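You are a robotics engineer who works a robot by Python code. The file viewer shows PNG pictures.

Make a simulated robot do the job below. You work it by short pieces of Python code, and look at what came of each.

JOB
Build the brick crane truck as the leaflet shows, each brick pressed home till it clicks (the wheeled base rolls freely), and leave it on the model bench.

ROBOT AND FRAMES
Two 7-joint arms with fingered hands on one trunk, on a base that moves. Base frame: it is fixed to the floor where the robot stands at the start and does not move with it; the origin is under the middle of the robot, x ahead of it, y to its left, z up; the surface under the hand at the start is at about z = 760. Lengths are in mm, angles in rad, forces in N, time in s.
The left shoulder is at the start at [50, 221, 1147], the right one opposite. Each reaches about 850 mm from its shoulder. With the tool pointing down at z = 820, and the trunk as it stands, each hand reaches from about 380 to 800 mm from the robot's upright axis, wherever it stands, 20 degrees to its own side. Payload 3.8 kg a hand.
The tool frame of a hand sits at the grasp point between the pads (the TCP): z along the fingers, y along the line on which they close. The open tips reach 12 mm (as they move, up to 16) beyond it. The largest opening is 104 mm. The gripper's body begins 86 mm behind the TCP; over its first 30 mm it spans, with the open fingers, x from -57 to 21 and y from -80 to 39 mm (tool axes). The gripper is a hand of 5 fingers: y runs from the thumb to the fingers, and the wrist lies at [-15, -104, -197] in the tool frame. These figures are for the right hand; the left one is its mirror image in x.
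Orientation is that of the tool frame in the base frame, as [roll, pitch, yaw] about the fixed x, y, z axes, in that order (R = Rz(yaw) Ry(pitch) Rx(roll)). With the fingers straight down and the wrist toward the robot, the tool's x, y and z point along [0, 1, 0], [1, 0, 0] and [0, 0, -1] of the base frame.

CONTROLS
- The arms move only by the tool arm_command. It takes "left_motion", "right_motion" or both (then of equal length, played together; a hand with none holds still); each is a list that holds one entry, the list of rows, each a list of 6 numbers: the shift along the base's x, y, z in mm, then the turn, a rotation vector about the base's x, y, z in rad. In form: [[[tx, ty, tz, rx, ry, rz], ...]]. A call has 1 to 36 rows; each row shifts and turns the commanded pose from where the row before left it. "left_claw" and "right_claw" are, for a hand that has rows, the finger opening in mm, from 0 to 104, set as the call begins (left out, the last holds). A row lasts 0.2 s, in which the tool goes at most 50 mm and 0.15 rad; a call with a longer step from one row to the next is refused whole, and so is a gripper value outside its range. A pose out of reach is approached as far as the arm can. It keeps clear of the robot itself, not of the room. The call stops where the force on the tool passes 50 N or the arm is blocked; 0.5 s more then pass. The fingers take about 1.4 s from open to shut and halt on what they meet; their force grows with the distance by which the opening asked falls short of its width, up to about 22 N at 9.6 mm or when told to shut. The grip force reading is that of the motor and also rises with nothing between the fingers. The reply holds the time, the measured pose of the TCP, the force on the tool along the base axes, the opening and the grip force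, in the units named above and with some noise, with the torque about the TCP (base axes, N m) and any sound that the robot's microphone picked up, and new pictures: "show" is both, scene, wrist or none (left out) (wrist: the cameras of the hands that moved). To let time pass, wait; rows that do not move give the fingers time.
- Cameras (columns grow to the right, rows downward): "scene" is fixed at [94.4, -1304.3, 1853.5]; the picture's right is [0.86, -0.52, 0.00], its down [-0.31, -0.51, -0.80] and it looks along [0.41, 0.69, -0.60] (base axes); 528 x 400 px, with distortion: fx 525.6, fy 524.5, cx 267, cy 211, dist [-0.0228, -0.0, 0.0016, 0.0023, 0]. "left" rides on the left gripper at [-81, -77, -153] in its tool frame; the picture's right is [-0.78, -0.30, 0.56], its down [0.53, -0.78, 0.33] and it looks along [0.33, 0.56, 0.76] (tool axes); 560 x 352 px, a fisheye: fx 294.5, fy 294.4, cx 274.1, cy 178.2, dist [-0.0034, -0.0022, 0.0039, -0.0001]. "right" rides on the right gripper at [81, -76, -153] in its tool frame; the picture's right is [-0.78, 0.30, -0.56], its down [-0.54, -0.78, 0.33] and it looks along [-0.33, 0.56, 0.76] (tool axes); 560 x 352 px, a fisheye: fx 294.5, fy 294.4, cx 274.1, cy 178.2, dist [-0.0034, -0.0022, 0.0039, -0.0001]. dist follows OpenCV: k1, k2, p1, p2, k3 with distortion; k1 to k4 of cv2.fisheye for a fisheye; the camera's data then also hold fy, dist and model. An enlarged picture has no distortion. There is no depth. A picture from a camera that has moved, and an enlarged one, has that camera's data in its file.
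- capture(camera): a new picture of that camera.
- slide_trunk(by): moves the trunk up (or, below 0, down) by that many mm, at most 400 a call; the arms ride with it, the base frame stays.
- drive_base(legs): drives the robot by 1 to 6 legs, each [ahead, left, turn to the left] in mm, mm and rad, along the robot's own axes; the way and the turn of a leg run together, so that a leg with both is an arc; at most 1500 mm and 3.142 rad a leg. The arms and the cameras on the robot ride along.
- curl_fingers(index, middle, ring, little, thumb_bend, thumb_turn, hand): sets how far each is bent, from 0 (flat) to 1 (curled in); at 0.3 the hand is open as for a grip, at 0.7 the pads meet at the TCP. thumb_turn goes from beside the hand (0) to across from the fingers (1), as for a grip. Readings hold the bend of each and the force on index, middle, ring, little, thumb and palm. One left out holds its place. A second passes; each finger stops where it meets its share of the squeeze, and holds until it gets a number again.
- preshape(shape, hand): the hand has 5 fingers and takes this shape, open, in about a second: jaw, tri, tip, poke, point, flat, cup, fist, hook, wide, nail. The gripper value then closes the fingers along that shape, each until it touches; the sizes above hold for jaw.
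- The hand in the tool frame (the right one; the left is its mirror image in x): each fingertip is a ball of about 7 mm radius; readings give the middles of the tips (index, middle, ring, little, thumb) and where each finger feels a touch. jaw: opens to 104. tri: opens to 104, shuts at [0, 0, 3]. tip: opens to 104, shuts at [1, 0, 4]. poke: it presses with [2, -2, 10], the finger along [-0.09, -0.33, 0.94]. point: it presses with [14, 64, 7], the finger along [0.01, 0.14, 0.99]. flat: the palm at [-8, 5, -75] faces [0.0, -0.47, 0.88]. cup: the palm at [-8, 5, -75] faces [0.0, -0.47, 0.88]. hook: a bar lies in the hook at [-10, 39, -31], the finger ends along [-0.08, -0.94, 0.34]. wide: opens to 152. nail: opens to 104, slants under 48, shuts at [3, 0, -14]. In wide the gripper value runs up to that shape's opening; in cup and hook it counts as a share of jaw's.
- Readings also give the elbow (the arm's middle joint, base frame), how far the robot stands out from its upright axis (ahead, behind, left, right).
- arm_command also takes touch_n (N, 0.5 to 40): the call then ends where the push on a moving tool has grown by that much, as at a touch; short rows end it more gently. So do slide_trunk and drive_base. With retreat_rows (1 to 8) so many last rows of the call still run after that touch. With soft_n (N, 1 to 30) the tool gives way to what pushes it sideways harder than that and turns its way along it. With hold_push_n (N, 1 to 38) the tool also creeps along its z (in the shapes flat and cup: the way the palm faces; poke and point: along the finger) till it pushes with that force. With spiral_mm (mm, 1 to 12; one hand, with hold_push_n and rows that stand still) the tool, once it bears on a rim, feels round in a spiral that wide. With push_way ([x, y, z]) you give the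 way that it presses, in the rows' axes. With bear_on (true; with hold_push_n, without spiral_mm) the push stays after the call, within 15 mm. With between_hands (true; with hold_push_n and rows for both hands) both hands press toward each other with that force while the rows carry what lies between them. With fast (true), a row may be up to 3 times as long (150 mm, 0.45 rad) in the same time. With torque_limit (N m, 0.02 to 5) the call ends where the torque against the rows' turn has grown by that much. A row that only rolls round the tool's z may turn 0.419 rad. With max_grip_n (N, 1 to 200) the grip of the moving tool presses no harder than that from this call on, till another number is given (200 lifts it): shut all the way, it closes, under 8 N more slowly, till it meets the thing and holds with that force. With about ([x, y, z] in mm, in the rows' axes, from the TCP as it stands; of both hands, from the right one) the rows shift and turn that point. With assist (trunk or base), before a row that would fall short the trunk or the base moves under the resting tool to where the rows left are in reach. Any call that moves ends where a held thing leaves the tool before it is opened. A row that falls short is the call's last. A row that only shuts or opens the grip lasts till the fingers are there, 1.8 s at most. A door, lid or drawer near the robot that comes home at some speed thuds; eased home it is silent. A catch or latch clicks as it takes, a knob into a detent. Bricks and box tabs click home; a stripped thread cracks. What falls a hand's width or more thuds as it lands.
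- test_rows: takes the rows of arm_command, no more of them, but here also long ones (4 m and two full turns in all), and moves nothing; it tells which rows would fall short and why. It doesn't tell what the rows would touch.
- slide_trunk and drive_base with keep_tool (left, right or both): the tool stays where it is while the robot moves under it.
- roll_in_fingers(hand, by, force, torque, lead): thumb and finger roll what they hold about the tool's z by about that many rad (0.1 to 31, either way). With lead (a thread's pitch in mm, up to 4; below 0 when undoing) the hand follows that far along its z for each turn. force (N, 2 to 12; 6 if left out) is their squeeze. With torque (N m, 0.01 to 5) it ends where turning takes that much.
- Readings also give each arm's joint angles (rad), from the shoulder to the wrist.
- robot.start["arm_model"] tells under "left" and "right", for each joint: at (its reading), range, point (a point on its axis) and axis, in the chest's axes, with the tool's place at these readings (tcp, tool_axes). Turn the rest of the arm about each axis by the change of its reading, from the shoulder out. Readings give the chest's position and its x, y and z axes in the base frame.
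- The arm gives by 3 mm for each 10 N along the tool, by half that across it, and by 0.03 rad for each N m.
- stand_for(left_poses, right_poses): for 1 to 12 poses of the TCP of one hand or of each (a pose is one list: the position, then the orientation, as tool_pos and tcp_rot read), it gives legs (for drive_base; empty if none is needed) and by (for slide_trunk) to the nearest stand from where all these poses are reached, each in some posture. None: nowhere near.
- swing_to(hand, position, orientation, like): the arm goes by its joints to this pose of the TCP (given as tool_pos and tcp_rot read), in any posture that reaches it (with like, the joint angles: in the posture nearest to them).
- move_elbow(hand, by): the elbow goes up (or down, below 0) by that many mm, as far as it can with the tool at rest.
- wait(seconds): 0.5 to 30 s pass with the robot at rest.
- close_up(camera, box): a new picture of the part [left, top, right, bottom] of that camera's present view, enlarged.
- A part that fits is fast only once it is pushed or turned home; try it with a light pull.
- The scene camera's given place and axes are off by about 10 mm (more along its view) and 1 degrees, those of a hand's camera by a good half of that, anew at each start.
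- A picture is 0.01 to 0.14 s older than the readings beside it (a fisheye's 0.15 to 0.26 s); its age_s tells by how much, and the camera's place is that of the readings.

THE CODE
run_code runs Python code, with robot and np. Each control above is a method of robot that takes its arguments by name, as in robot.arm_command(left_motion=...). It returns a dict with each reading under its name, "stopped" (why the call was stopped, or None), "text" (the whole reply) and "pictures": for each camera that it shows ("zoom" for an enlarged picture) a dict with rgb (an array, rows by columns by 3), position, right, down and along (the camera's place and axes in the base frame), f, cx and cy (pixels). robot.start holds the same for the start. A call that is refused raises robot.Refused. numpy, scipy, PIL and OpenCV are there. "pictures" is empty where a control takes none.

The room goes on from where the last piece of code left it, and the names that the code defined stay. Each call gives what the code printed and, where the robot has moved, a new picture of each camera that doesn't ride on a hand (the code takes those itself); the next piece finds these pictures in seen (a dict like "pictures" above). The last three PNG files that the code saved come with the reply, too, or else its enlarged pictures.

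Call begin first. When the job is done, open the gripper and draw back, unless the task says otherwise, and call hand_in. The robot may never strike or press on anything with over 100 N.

Request:
begin()

```text
The code runs in /workdir/runs/start0.
clock: 0.0
left_tool_pos: [478.0, 355.4, 996.7]
left_tcp_rot: [3.14, -0.002, 1.572]
left_wrist_force: [0.2, -0.1, -0.7]
left_moment: [-0.02, 0.0, 0.0]
left_opening: 103.6
left_grip_force: 0.1
left_shape: jaw
left_bend: [0.3, 0.3, 0.3, 0.3, 0.3, 0.97]
left_finger forces: [0.0, 0.0, 0.1, 0.0, 0.1, 0.0]
left_fingertips: [[-5.6, 58.1, 3.0], [10.7, 59.7, 4.4], [28.3, 59.4, 0.4], [42.5, 57.0, -18.0], [1.2, -59.1, 2.3]]
left_joint angles: [0.49, 0.737, 0.202, 2.107, 0.785, -1.799, 0.223]
left_elbow: [154.3, 421.0, 956.4]
right_tool_pos: [425.5, -68.0, 1063.7]
right_tcp_rot: [3.14, 0.0, 1.569]
right_wrist_force: [-0.3, 0.5, 0.3]
right_moment: [-0.01, -0.01, -0.01]
right_opening: 103.7
right_grip_force: 0.1
right_shape: jaw
right_bend: [0.3, 0.3, 0.3, 0.3, 0.3, 0.97]
right_finger forces: [0.0, 0.0, 0.1, 0.0, 0.1, 0.0]
right_fingertips: [[6.2, 57.7, 3.2], [-10.3, 58.8, 3.6], [-28.1, 59.4, -0.8], [-42.7, 57.3, -19.1], [-0.4, -59.3, 2.4]]
right_joint angles: [1.538, 0.66, -1.023, 2.244, -2.093, 1.916, -1.829]
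right_elbow: [296.8, -378.6, 1117.5]
trunk travel left (down, up): [-225.0, 231.0]
robot x, y, heading: [-0.6, 1.4, 0.002]
stands out: [555.0, 316.0, 495.0, 444.0]
chest position: [11.1, 0.6, 1152.4]
chest axes: [[0.99, 0.0, -0.1411], [0.0, 1.0, -0.0001], [0.1411, 0.0001, 0.99]]
at 0 s; pictures: scene
```

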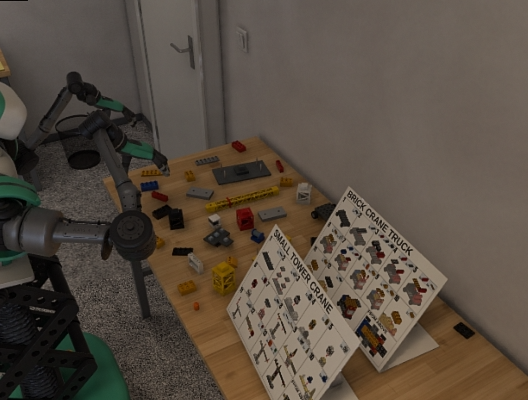

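```python
from PIL import Image
import cv2, json
def save(p,name):
    Image.fromarray(p['rgb']).save(name)
print(robot.start.keys())
r=robot.close_up(camera='scene',box=[300,180,460,380])
print(r['pictures'].keys(), r['pictures']['zoom']['rgb'].shape)
save(r['pictures']['zoom'],'a.png')
r=robot.close_up(camera='scene',box=[120,130,350,320])
save(r['pictures']['zoom'],'b.png')
r1=robot.capture(camera='left');r2=robot.capture(camera='right')
print({k:v for k,v in r1['pictures']['left'].items() if k!='rgb'})
Image.fromarray(np.vstack([r1['pictures']['left']['rgb'],r2['pictures']['right']['rgb']])).save('c.png')
```

```text
dict_keys(['stopped', 'text', 'clock', 'left_tool_pos', 'left_tcp_rot', 'left_wrist_force', 'left_moment', 'left_opening', 'left_grip_force', 'left_shape', 'left_bend', 'left_finger forces', 'left_fingertips', 'left_joint angles', 'left_elbow', 'right_tool_pos', 'right_tcp_rot', 'right_wrist_force', 'right_moment', 'right_opening', 'right_grip_force', 'right_shape', 'right_bend', 'right_finger forces', 'right_fingertips', 'right_joint angles', 'right_elbow', 'trunk travel left (down, up)', 'robot x, y, heading', 'stands out', 'chest position', 'chest axes', 'pictures', 'arm_model'])
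dict_keys(['zoom']) (399, 528, 3)
{'position': array([ 401.5,  275.3, 1148.7]), 'right': array([-0.2966, -0.7755, -0.5574]), 'down': array([-0.7764,  0.5356, -0.3321]), 'along': array([ 0.556 ,  0.3342, -0.761 ]), 'f': 294.5, 'cx': 274.1, 'cy': 178.2, 'fy': 294.4, 'dist': array([-0.0034, -0.0022,  0.0039, -0.0001]), 'model': 'fisheye', 'age_s': 0.218}
at 0 s; pictures: a.png, b.png, c.png
```

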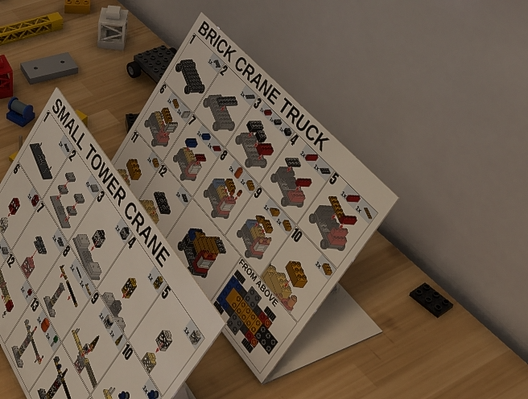

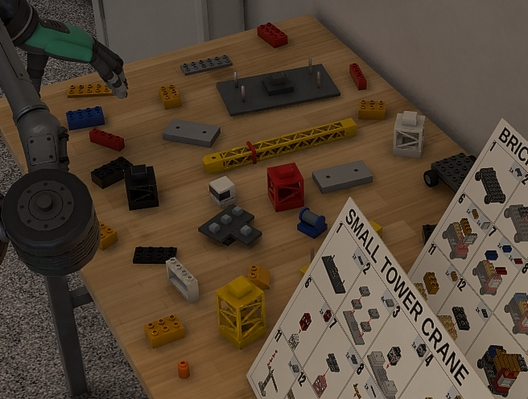

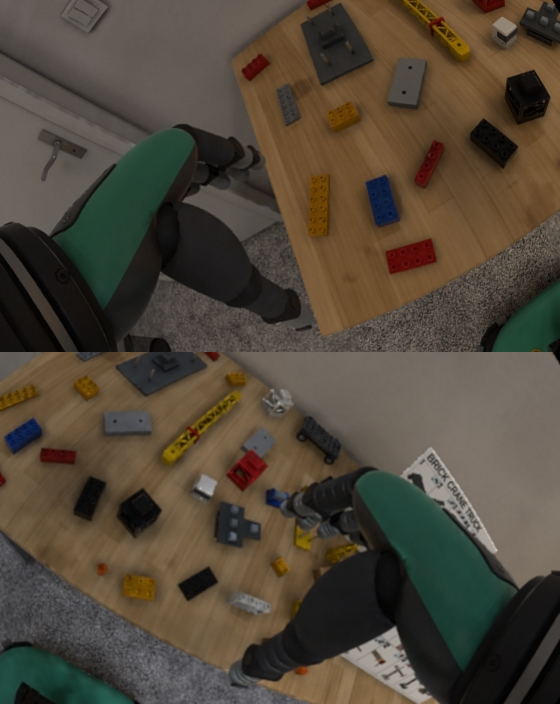

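```python
ims=[]
for b in [[325,190,413,257],[365,220,453,287],[305,235,393,302],[335,270,423,337],[335,310,423,377]]:
    r=robot.close_up(camera='scene',box=b)
    ims.append(r['pictures']['zoom']['rgb'])
print({k:v for k,v in r['pictures']['zoom'].items() if k!='rgb'})
print([i.shape for i in ims])
Image.fromarray(np.hstack(ims[:2])).save('a.png')
Image.fromarray(np.hstack(ims[2:4])).save('b.png')
Image.fromarray(ims[4]).save('c.png')
print(json.dumps(robot.start['arm_model'],default=lambda x:np.array(x).tolist()))
```

```text
{'position': array([   94.4, -1304.3,  1853.5]), 'right': array([ 0.8572, -0.515 ,  0.    ]), 'down': array([-0.3079, -0.5125, -0.8016]), 'along': array([ 0.4128,  0.6871, -0.5979]), 'f': 3116.6, 'cx': -400.3, 'cy': -587.9, 'age_s': 0.062}
[(399, 528, 3), (399, 528, 3), (399, 528, 3), (399, 528, 3), (399, 528, 3)]
{"left": {"at": [0.49061, 0.73723, 0.20228, 2.10644, 0.78505, -1.79926, 0.2227], "range": [[-1.15192, 2.96706], [-0.40143, 2.56563], [-2.56563, 2.56563], [0.03491, 2.51327], [-2.86234, 2.86234], [-2.00713, 2.00713], [-3.00197, 3.00197]], "point": [[39.7, 152.0, 0.2], [39.7, 221.0, 0.2], [70.3, 279.9, -57.0], [165.3, 421.7, -173.2], [239.8, 418.5, -93.7], [353.5, 370.5, 92.0], [392.5, 370.5, 53.2]], "axis": [[0.0, -1.0, -0.0001], [0.882, 0.0, 0.4713], [-0.3489, -0.6723, 0.6529], [0.4876, -0.7252, -0.4861], [-0.5101, 0.2152, -0.8327], [-0.1559, -0.9753, -0.1566], [-0.7084, -0.0001, 0.7058]], "slides": [false, false, false, false, false, false, false], "tcp": [484.7, 355.5, -88.5], "tool_axes": [[0.0, 1.0, 0.0001], [0.99, 0.0, 0.141], [0.141, 0.0001, -0.99]]}, "right": {"at": [1.53816, 0.65921, -1.02329, 2.24449, -2.09195, 1.91707, -1.82876], "range": [[-1.15192, 2.96706], [-0.40143, 2.56563], [-2.56563, 2.56563], [0.03491, 2.51327], [-2.86234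, 2.86234], [-2.00713, 2.00713], [-3.00197, 3.00197]], "point": [[39.7, -152.1, 0.2], [39.7, -221.2, 0.2], [108.9, -274.8, -2.0], [286.4, -380.1, 7.6], [307.1, -286.3, 59.3], [291.3, -83.5, 150.6], [330.2, -83.5, 111.7]], "axis": [[0.0, -1.0, -0.0001], [-0.0325, 0.0001, -0.9995], [0.79, -0.6125, -0.0257], [-0.2909, -0.4115, 0.8637], [-0.0712, 0.9096, 0.4094], [-0.6826, 0.2549, -0.6849], [0.7083, 0.0, -0.7059]], "slides": [false, false, false, false, false, false, false], "tcp": [422.4, -68.5, -30.0], "tool_axes": [[-0.0002, 1.0, -0.0001], [0.99, 0.0002, 0.1409], [0.1409, -0.0001, -0.99]]}}
at 0 s; pictures: a.png, b.png, c.png
```

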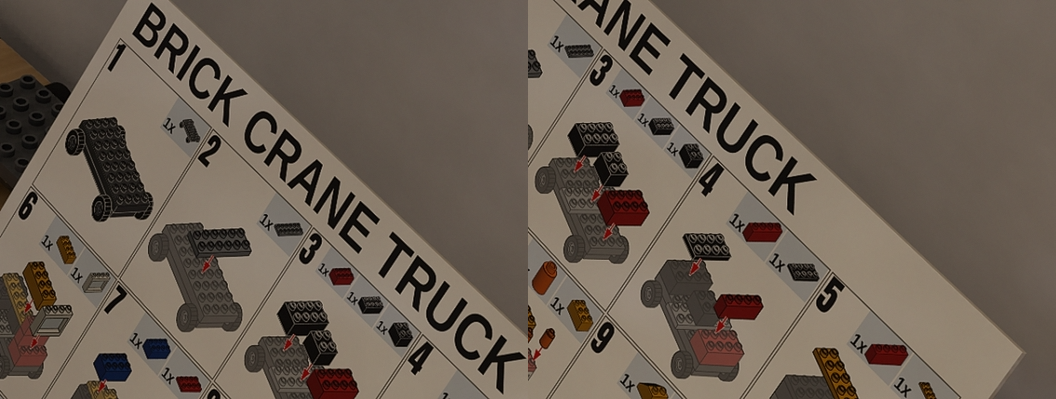

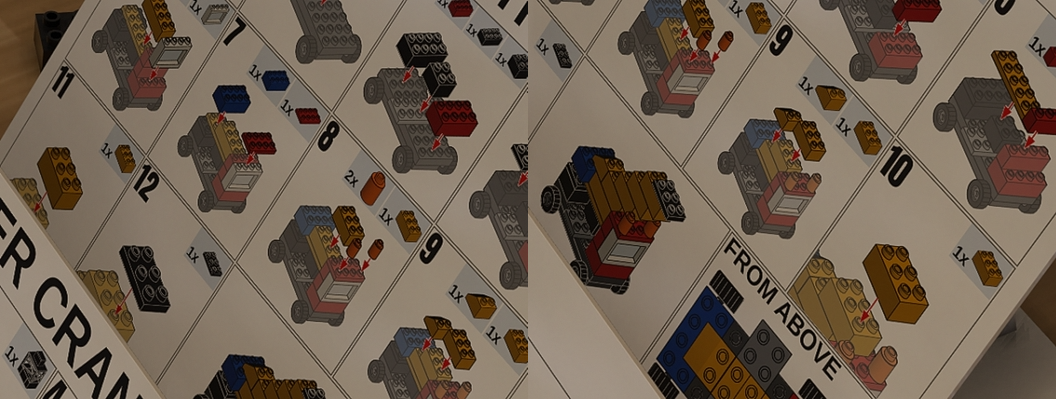

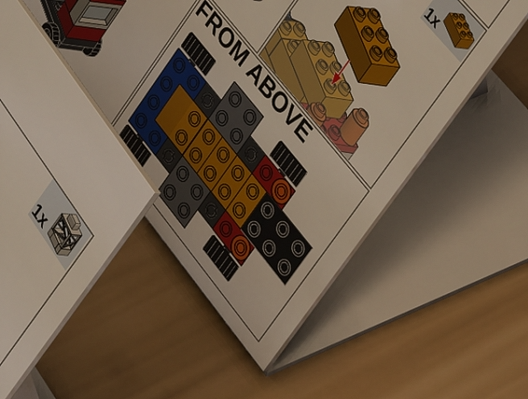

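```python
def ray(p,u,v):
    x=(u-p['cx'])/p['f']; y=(v-p['cy'])/p.get('fy',p['f'])
    if p.get('model')=='fisheye':
        pts=cv2.fisheye.undistortPoints(np.array([[[x,y]]],float),np.eye(3),np.array(p['dist'],float))
        x,y=pts[0,0]
    elif 'dist' in p:
        pts=cv2.undistortPoints(np.array([[[x,y]]],float),np.eye(3),np.array(p['dist'],float))
        x,y=pts[0,0]
    d=np.array(p['right'])*x+np.array(p['down'])*y+np.array(p['along'])
    return d/np.linalg.norm(d)
def hit(p,u,v,z):
    d=ray(p,u,v); o=np.array(p['position'],float)
    return o+d*(z-o[2])/d[2]
def proj(p,P):
    P=np.asarray(P,float); sh=P.shape[:-1]
    Q=(P.reshape(-1,3)-np.array(p['position']))@np.array([p['right'],p['down'],p['along']]).T
    if p.get('model')=='fisheye':
        r=np.hypot(Q[:,0],Q[:,1])+1e-9; th=np.arctan2(r,Q[:,2]); k=p['dist']
        td=th*(1+k[0]*th**2+k[1]*th**4+k[2]*th**6+k[3]*th**8)
        x=Q[:,0]/r*td; y=Q[:,1]/r*td
    else:
        x=Q[:,0]/Q[:,2]; y=Q[:,1]/Q[:,2]
        if 'dist' in p:
            k1,k2,p1,p2,k3=p['dist']; r2=x*x+y*y; c=1+k1*r2+k2*r2**2+k3*r2**3
            x,y=x*c+2*p1*x*y+p2*(r2+2*x*x), y*c+p1*(r2+2*y*y)+2*p2*x*y
        x=np.where(Q[:,2]>1,x,1e4)
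    return np.stack([x*p['f']+p['cx'],y*p.get('fy',p['f'])+p['cy']],-1).reshape(sh+(2,))
def zoom(cam,box):
    return robot.close_up(camera=cam,box=[float(b) for b in box])['pictures']['zoom']
def mosaic(pics,O,ex,ey,W,H,s):
    # s px per mm
    uu,vv=np.meshgrid(np.arange(int(W*s))/s,np.arange(int(H*s))/s)
    P=np.array(O)+uu[...,None]*np.array(ex)+vv[...,None]*np.array(ey)
    out=np.zeros(P.shape[:2]+(3,),float); wt=np.zeros(P.shape[:2])
    for p in pics:
        m=proj(p,P).astype(np.float32); h,w=p['rgb'].shape[:2]
        im=cv2.remap(p['rgb'],m[...,0],m[...,1],cv2.INTER_CUBIC)
        d=np.minimum(np.minimum(m[...,0],w-1-m[...,0]),np.minimum(m[...,1],h-1-m[...,1])).clip(0,30)
        out+=im*d[...,None]; wt+=d
    return (out/np.maximum(wt,1e-6)[...,None]).clip(0,255).astype(np.uint8)
LP=[]
for l in [295,370]:
    for t in [180,235,290,320]:
        LP.append(zoom('scene',[l,t,l+88,t+66.5]))
Image.fromarray(np.vstack([np.hstack([LP[i]['rgb'],LP[i+4]['rgb']]) for i in range(4)])).save('a.png')
```

```text
at 0 s; pictures: a.png
```

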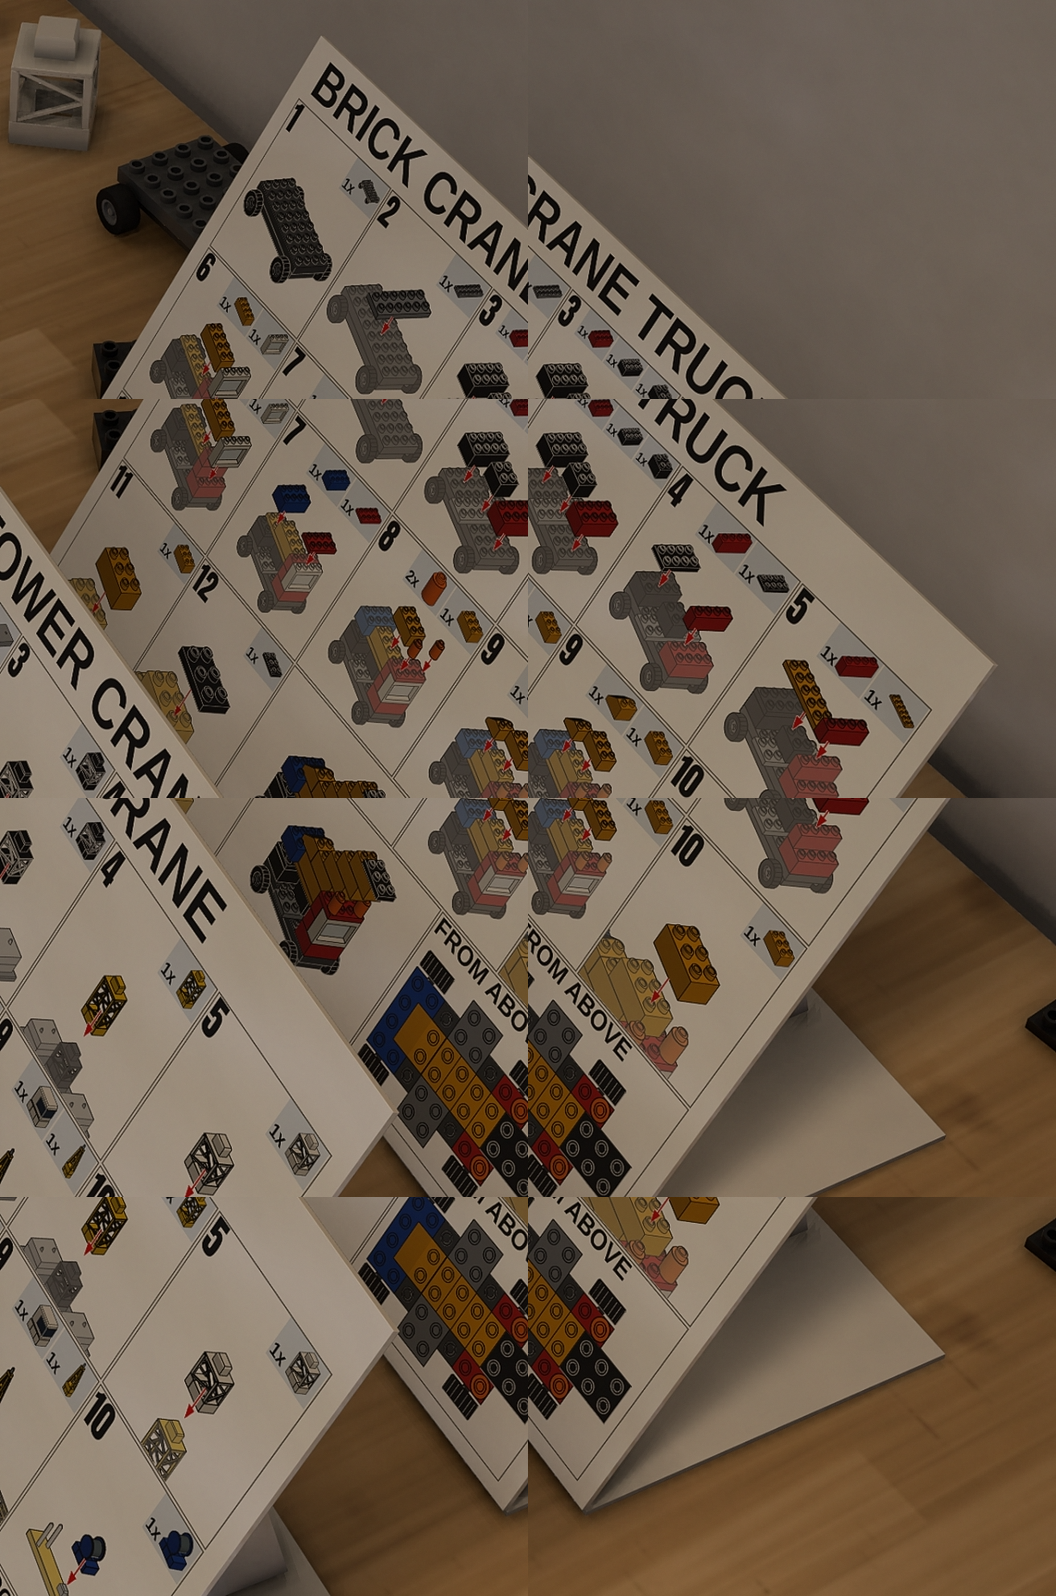

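```python
from scipy.optimize import brentq, least_squares
BR=hit(LP[7],57,314,762)
def f(z):
    TR=hit(LP[5],469,265,z);TL=hit(LP[0],321,37,z)
    return np.dot(TR-TL,TR-BR)
z=brentq(f,800,1300)
TR=hit(LP[5],469,265,z);TL=hit(LP[0],321,37,z)
print(BR,TR,TL,np.linalg.norm(TR-TL),np.linalg.norm(TR-BR))
ex=(TR-TL)/np.linalg.norm(TR-TL); ey=(BR-TR)/np.linalg.norm(BR-TR)
print(np.cross(ex,ey))
W=np.linalg.norm(TR-TL);H=np.linalg.norm(TR-BR)
LEAF=(TL,ex,ey,W,H)
m=mosaic(LP,TL,ex,ey,W,H,4)
m=(255*(m/170).clip(0,1)**0.8).astype(np.uint8)
Image.fromarray(m).save('a.png')
```

```text
[ 742.11452687 -762.71642325  762.        ] [ 889.9924997  -777.16776802 1018.01212824] [ 930.57190097 -361.92616293 1018.01212824] 417.2197003962594 296.0049763409148
[ 0.86079073 -0.0841206  -0.5019592 ]
at 0 s; pictures: a.png
```

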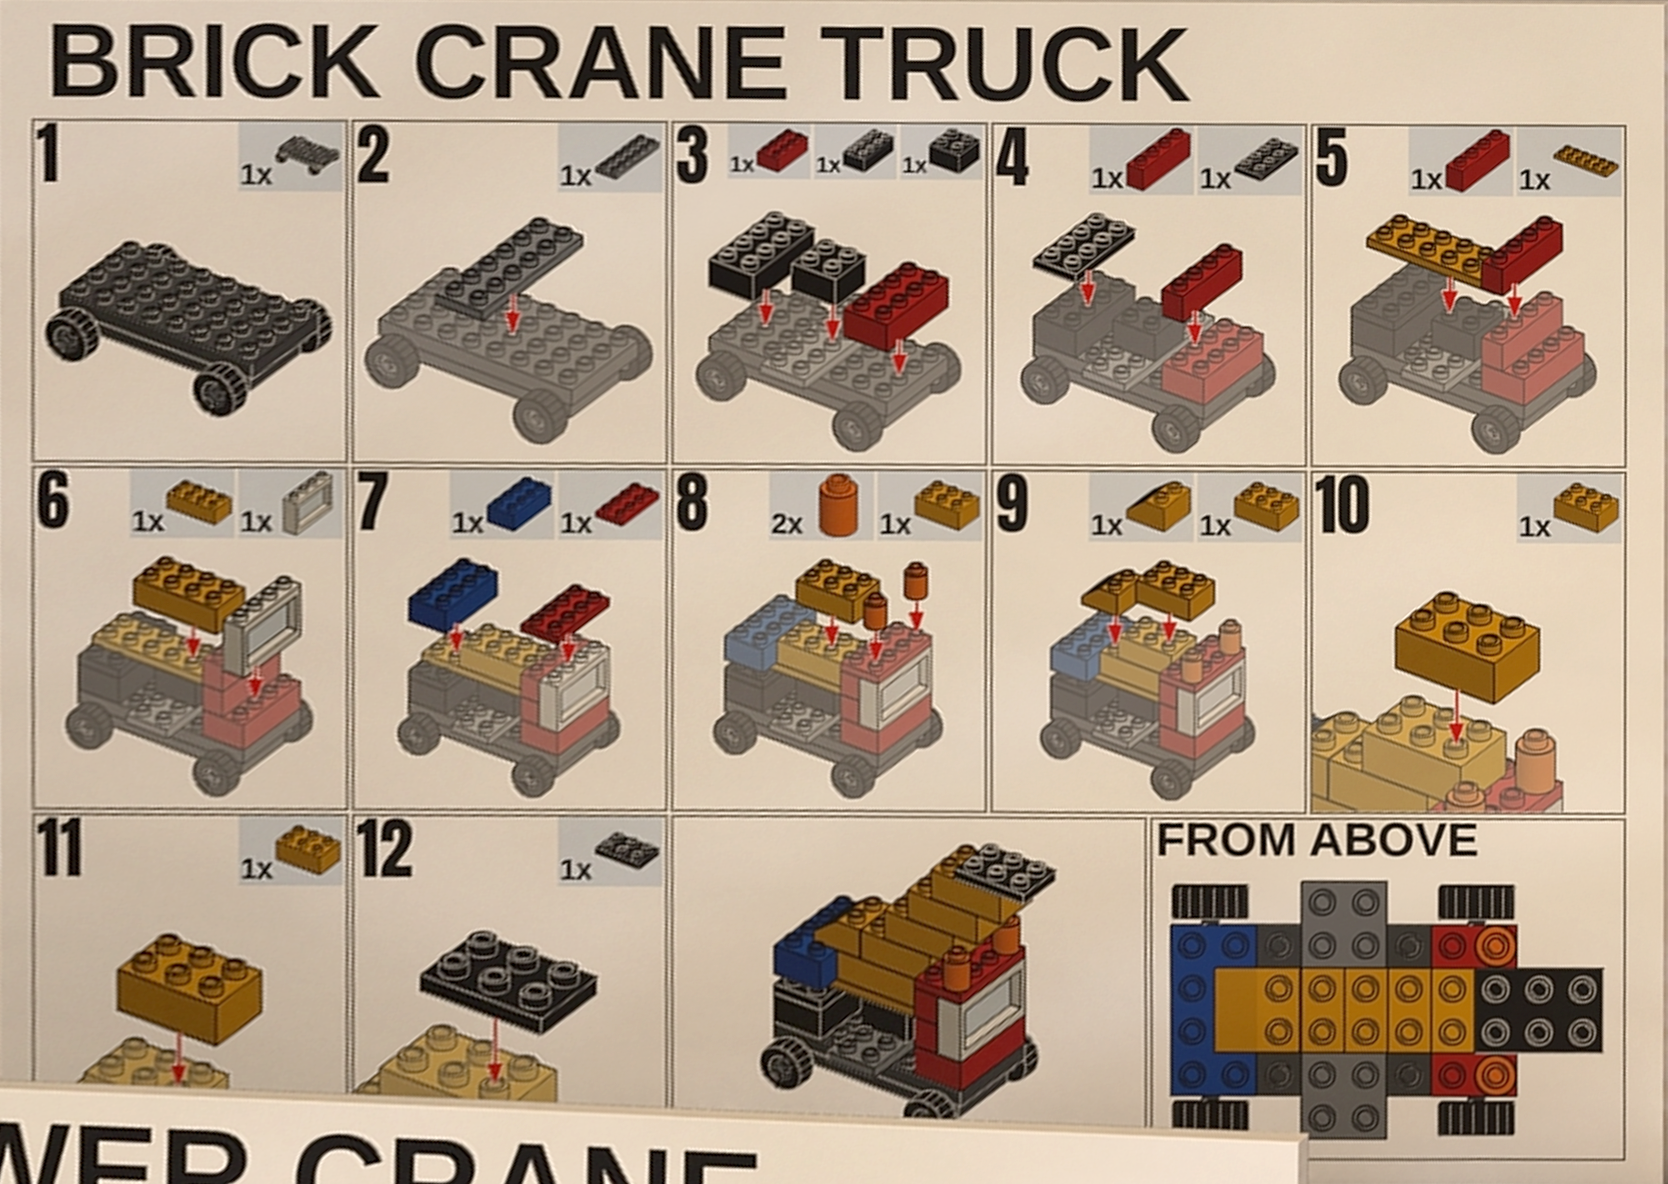

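```python
m=mosaic(LP,TL,ex,ey,W,H,7)
m=(255*(m/170).clip(0,1)**0.7).astype(np.uint8)
Image.fromarray(m[200:1430,1160:2860]).save('a.png')
Image.fromarray(m[810:2050,40:1750]).save('b.png')
def scene_tiles(x0,y0,x1,y1):
    ps=[]
    for l in np.arange(x0,x1-10,78):
        for t in np.arange(y0,y1-10,57):
            ps.append(zoom('scene',[l,t,l+88,t+66.5]))
    return ps
TP=scene_tiles(100,130,345,330)
m=mosaic(TP,[1050,550,765],[0,-1,0],[-1,0,0],1200,700,1.5)
m=(255*(m/200).clip(0,1)**0.75).astype(np.uint8)
Image.fromarray(m).save('c.png')
```

```text
at 0 s; pictures: a.png, b.png, c.png
```

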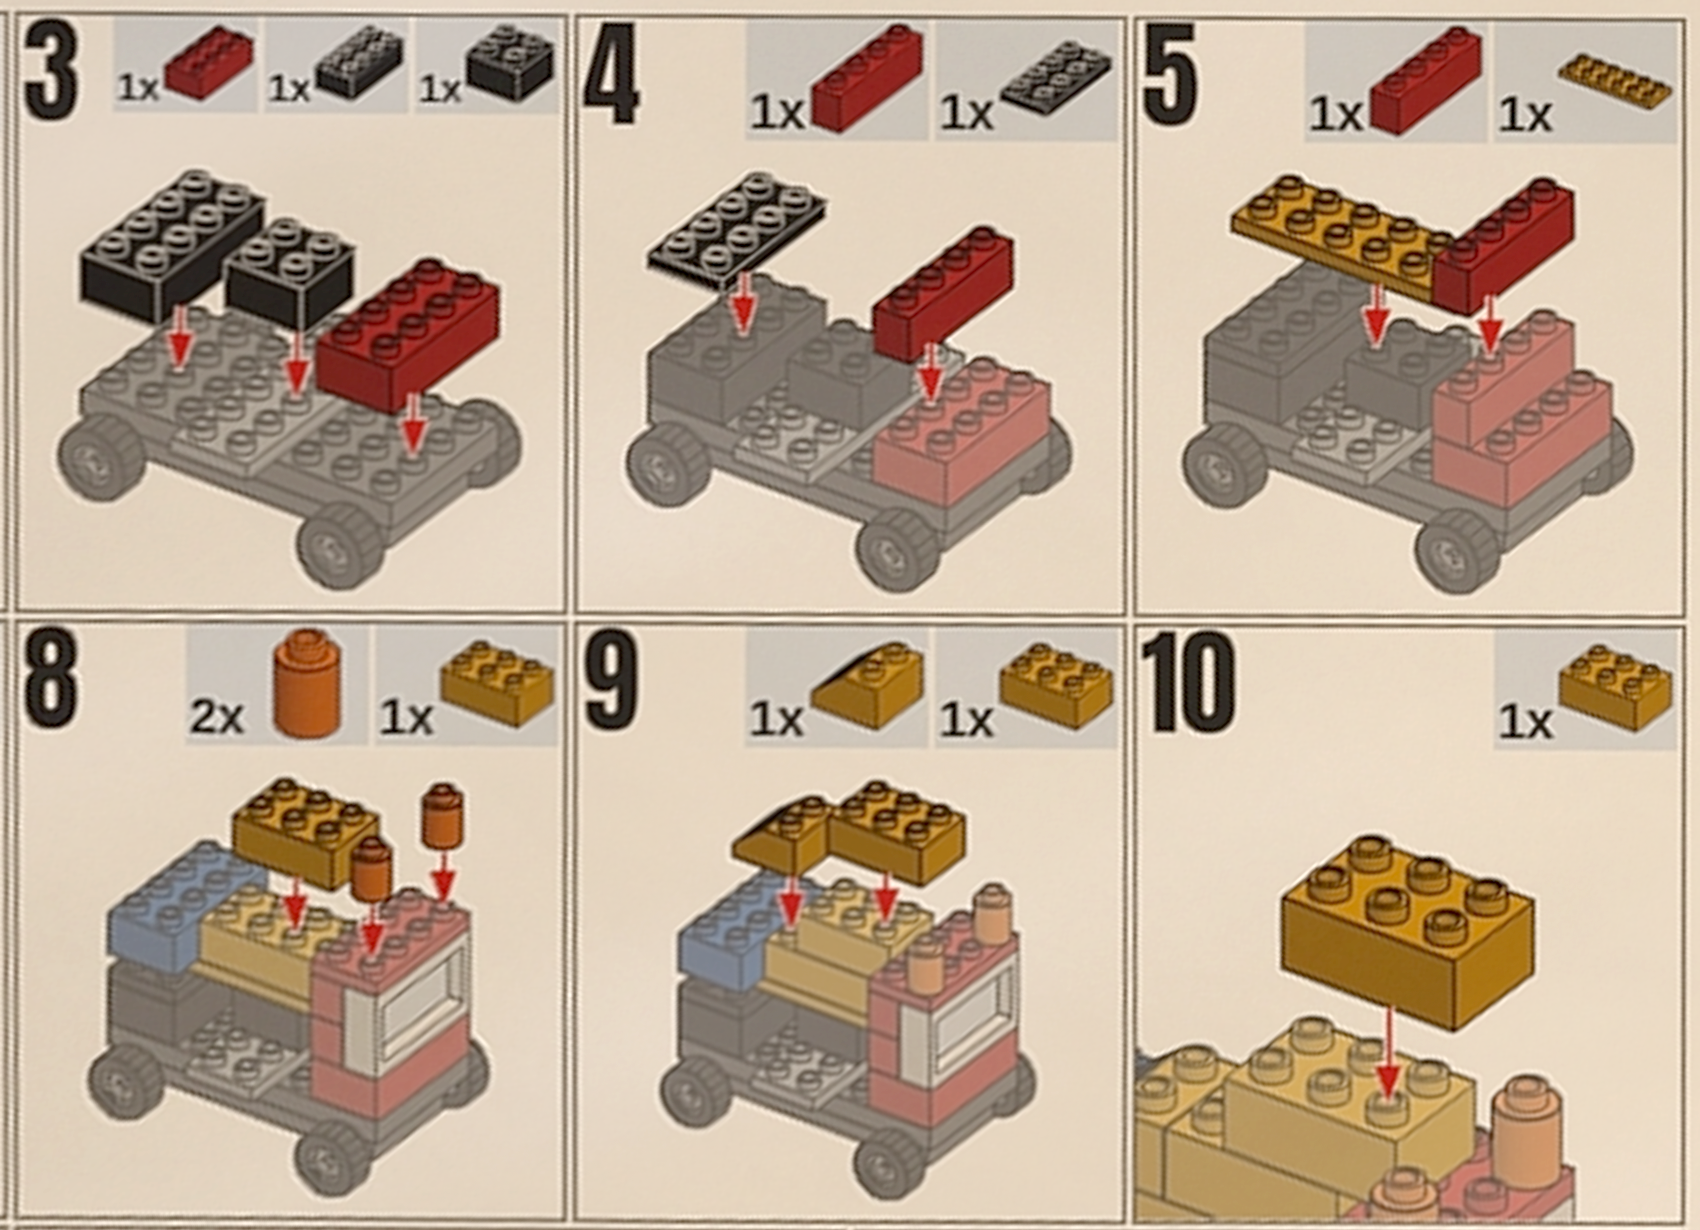

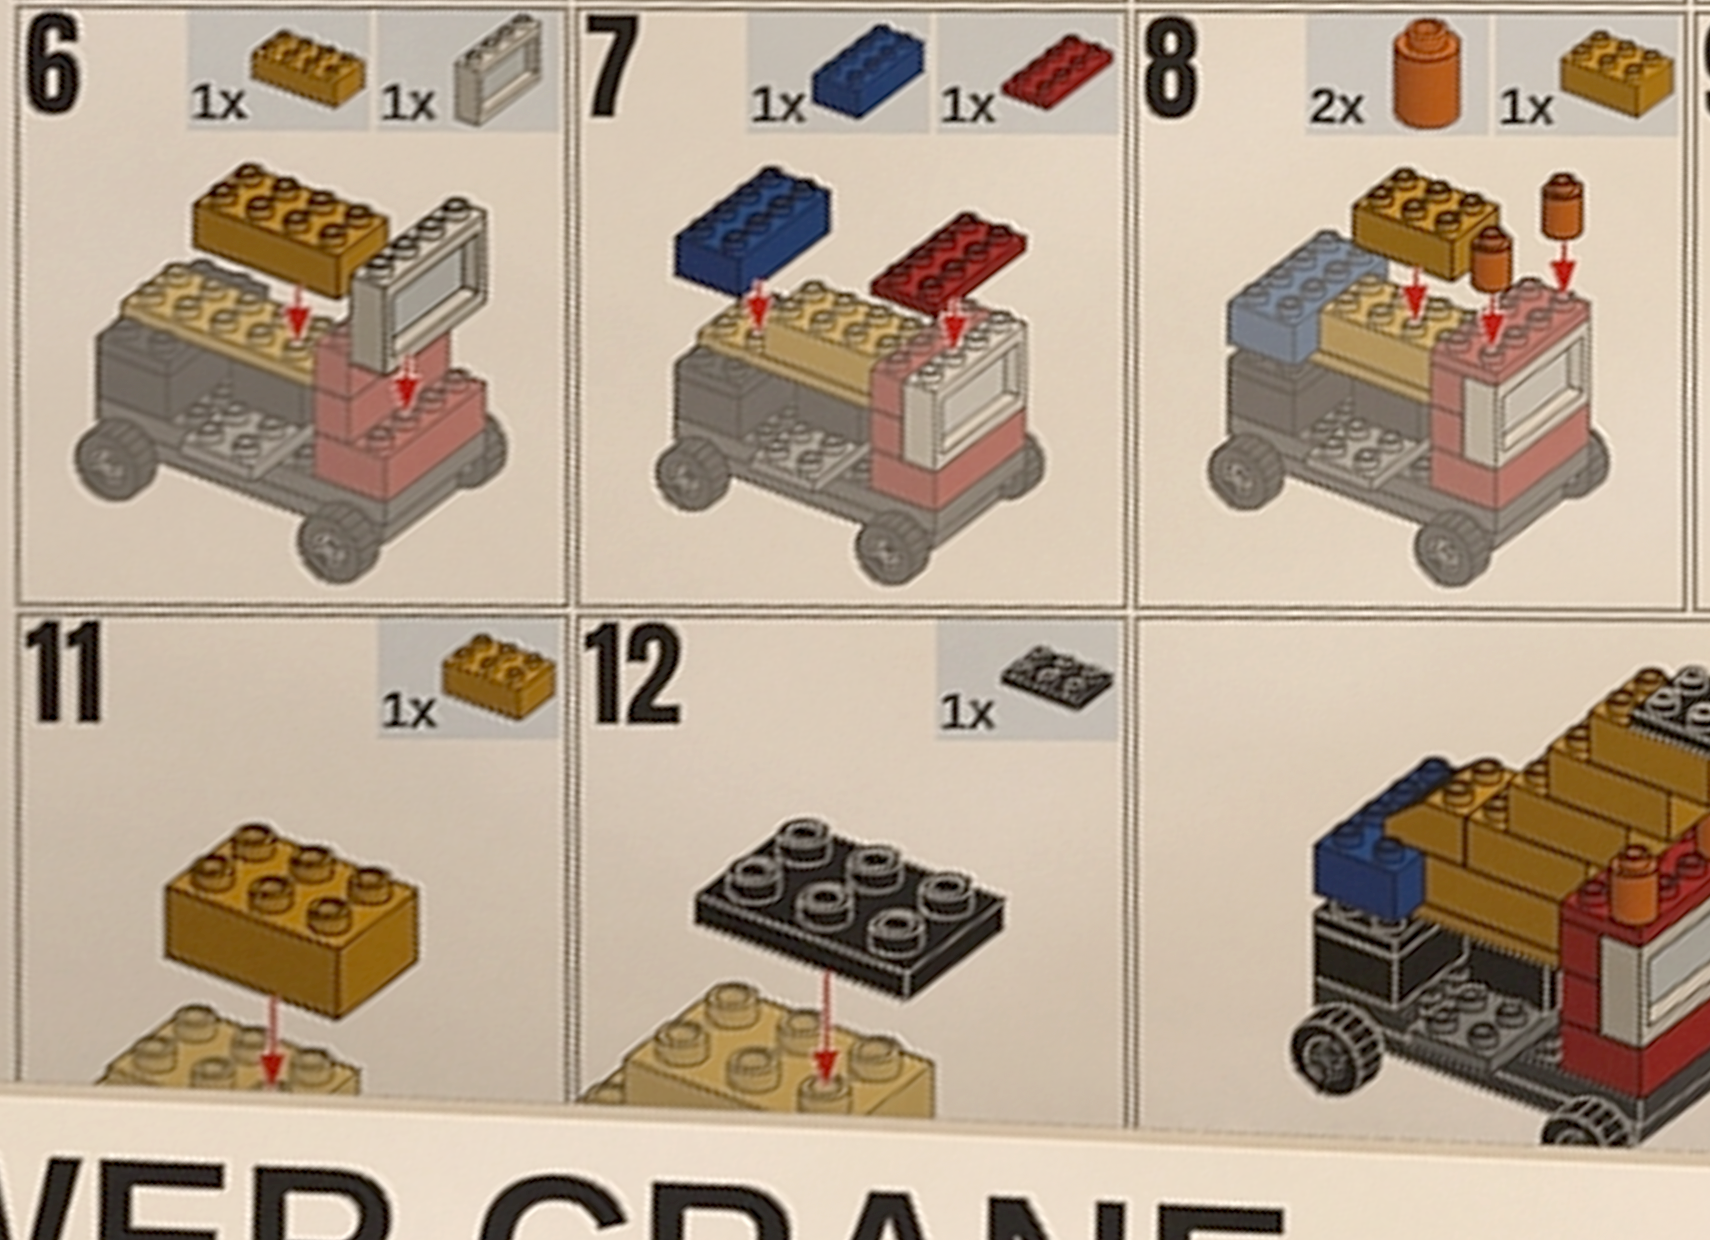

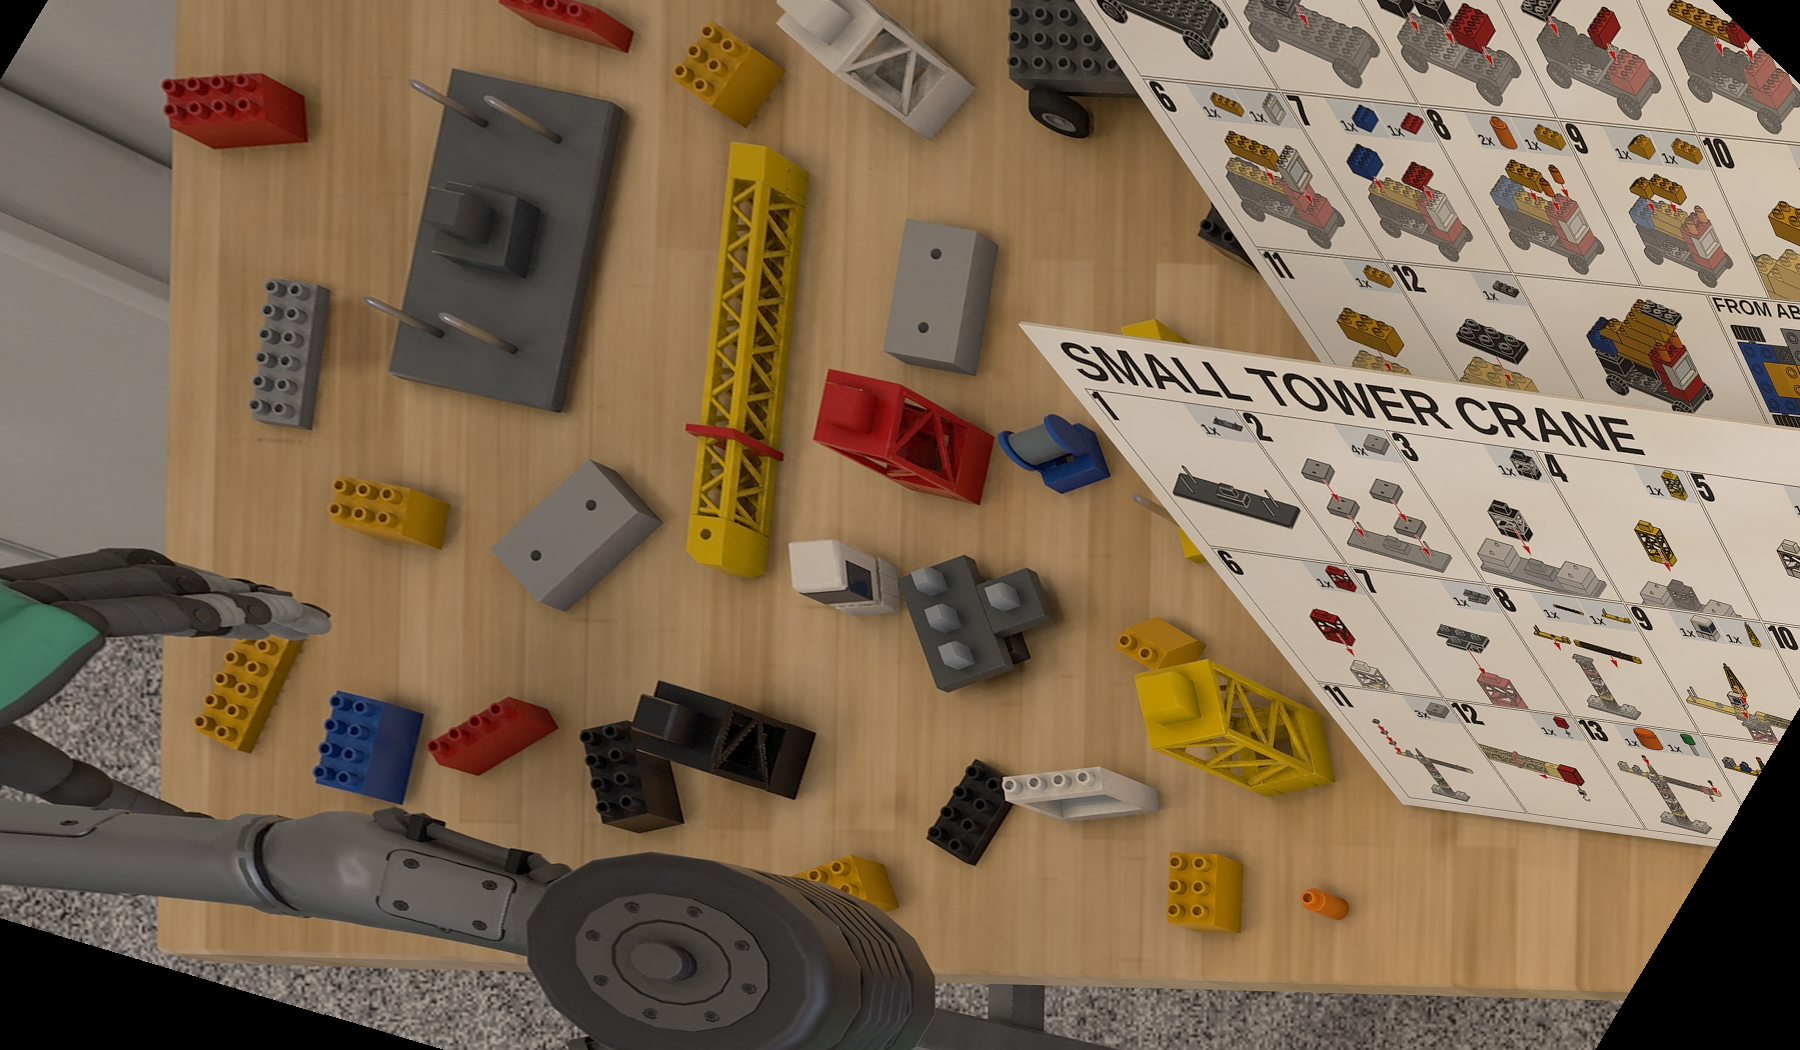

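```python
import time
def enh(im,g=0.7,top=200): return (255*(im/top).clip(0,1)**g).astype(np.uint8)
a=zoom('scene',[0,30,120,120]);b=zoom('scene',[420,290,508,356]);c=zoom('scene',[0,250,200,400]);d=zoom('scene',[240,130,360,220])
Image.fromarray(enh(np.vstack([np.hstack([a['rgb'],b['rgb']]),np.hstack([c['rgb'],d['rgb']])]))).save('a.png')
print(hit(b,264,240,765))
t=time.time()
def tiles(cam,nx,ny,box=(0,0,560,352)):
    ps=[];w=(box[2]-box[0])/nx;h=(box[3]-box[1])/ny
    for i in range(nx):
        for j in range(ny):
            ps.append(zoom(cam,[max(0,box[0]+i*w-8),max(0,box[1]+j*h-8),min(560,box[0]+(i+1)*w+8),min(352,box[1]+(j+1)*h+8)]))
    return ps
RP=tiles('right',4,4)
print(time.time()-t,{k:v for k,v in RP[0].items() if k!='rgb'},RP[0]['rgb'].shape)
m=mosaic(RP,[1150,550,765],[0,-1,0],[-1,0,0],1200,800,1.4)
Image.fromarray(enh(m)).save('b.png')
```

```text
[1022.56635046 -776.87295826  765.        ]
27.043263912200928 {'position': array([ 349.1,   14.2, 1216.5]), 'right': array([ 0.2961, -0.7767,  0.5559]), 'down': array([-0.7765, -0.5347, -0.3335]), 'along': array([ 0.5563, -0.3329, -0.7614]), 'f': 458.6, 'cx': 775.6, 'cy': 602.3, 'age_s': 0.245} (560, 560, 3)
at 0 s; pictures: a.png, b.png
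```

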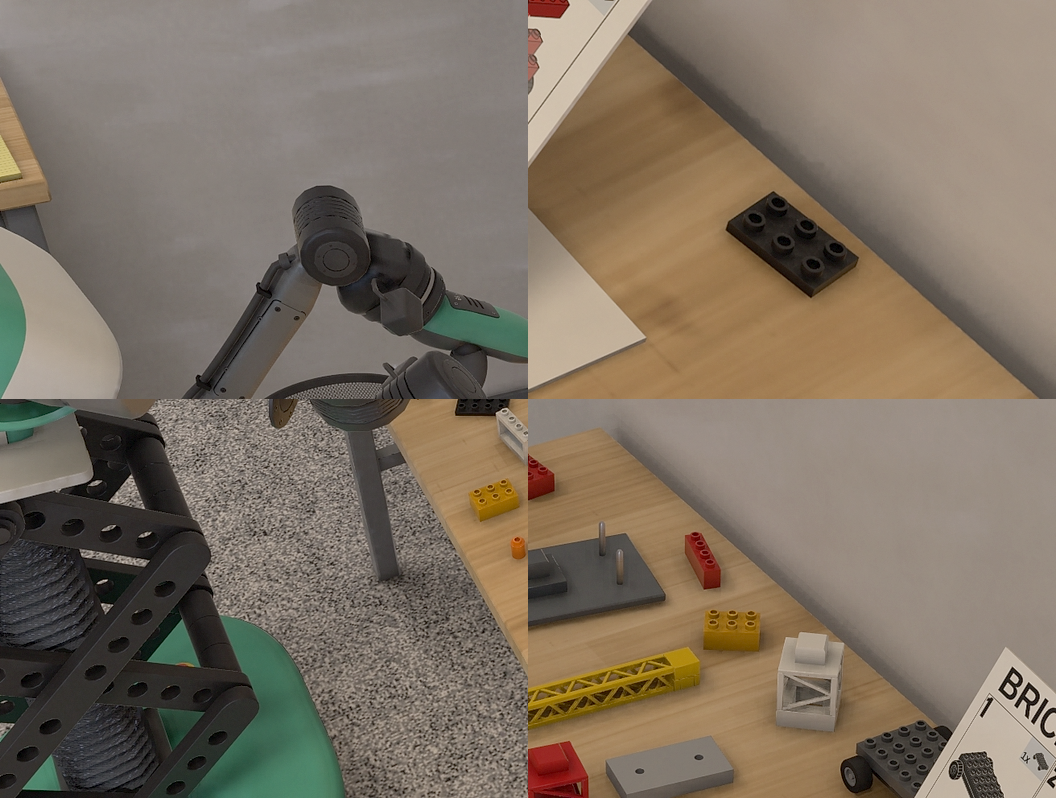

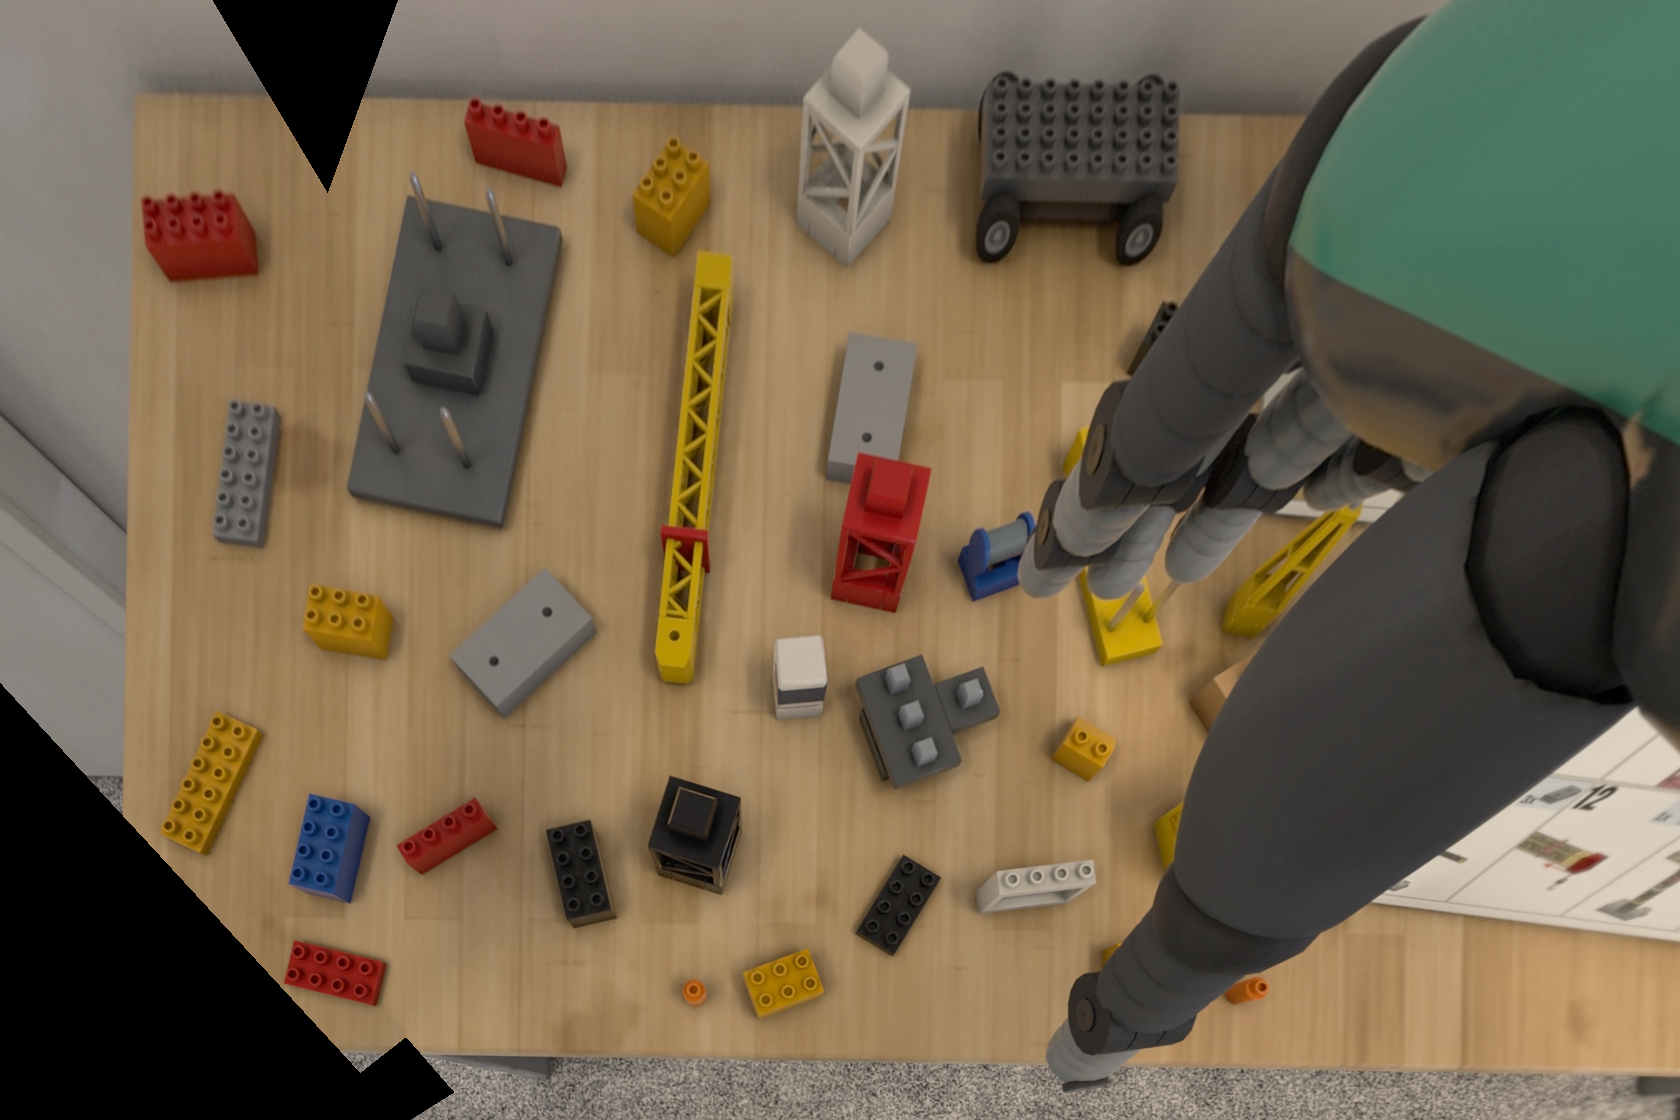

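```python
from scipy.spatial.transform import Rotation as Rot
np.set_printoptions(precision=2,suppress=True,linewidth=160)
S={'r':robot.start}
def upd(r):
    if 'left_tool_pos' in r or 'right_tool_pos' in r:
        d=dict(S['r']); d.update(r); S['r']=d
    return r
def pose(h,r=None):
    r=r or S['r']
    return np.array(r[h+'_tool_pos'],float),Rot.from_euler('xyz',r[h+'_tcp_rot']).as_matrix()
def Rz(a): return Rot.from_euler('z',a).as_matrix()
def Rx(a): return Rot.from_euler('x',a).as_matrix()
def Ry(a): return Rot.from_euler('y',a).as_matrix()
R0=np.array([[0,1,0],[1,0,0],[0,0,-1.]]).T
def Rdown(a): return Rz(a)@R0   # a = heading of tool y (thumb->fingers)
def rpy(R): return Rot.from_matrix(R).as_euler('xyz').tolist()
def P6(p,R): return [float(x) for x in p]+rpy(R)
D=np.deg2rad
sc=robot.start['pictures']['scene']
print('tower leaflet',hit(sc,277,224,1018),hit(sc,361,345,1018),hit(sc,227,309,762))
for nm,h,p,a in [('base','right',[1015,-215,790],0),('base','left',[1015,-215,790],0),('red14','left',[1035,175,775],-0.2),('red24','left',[970,390,775],0),('blk23','right',[1022,-777,770],0),('grey','left',[810,370,770],-1.6)]:
    r=robot.stand_for(**{h+'_poses':[P6(p,Rdown(a))]})
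    print(nm,h,r['text'] if isinstance(r,dict) else r)
r=robot.test_rows(left_motion=[[[300,0,-200,0,0,0]]]); print(r['text'])
```

```text
tower leaflet [ 664.43 -405.45 1018.  ] [ 601.66 -821.2  1018.  ] [ 517.57 -383.81  762.  ]
base right legs: [[150.0, -75.0, 0.0], [0.0, 0.0, 0.524]]
by: -200.0
base left legs: [[150.0, -150.0, 0.0], [0.0, 0.0, -1.047]]
by: -200.0
red14 left legs: [[150.0, 75.0, 0.0], [0.0, 0.0, -0.524]]
by: -200.0
red24 left legs: [[225.0, 150.0, 0.0], [0.0, 0.0, -0.262]]
by: -100.0
blk23 right legs: [[150.0, -750.0, 0.0], [0.0, 0.0, 1.047]]
by: -200.0
grey left legs: [[225.0, 150.0, 0.0], [0.0, 0.0, -0.262]]
by: -100.0
left hand would fall short: row 1 (row 1: the arm is stretched; short by 40.0 mm and 0.0 rad; the last pose is in reach with the trunk moved by -200.0 mm; with assist the robot looks for a place from which the rows are in reach)
left fingertips at the last pose, as now bent (base frame): [[837.0, 350.0, 793.0], [838.0, 367.0, 792.0], [839.0, 384.0, 796.0], [836.0, 399.0, 815.0], [720.0, 356.0, 794.0]]
at 0 s; pictures: scene
```

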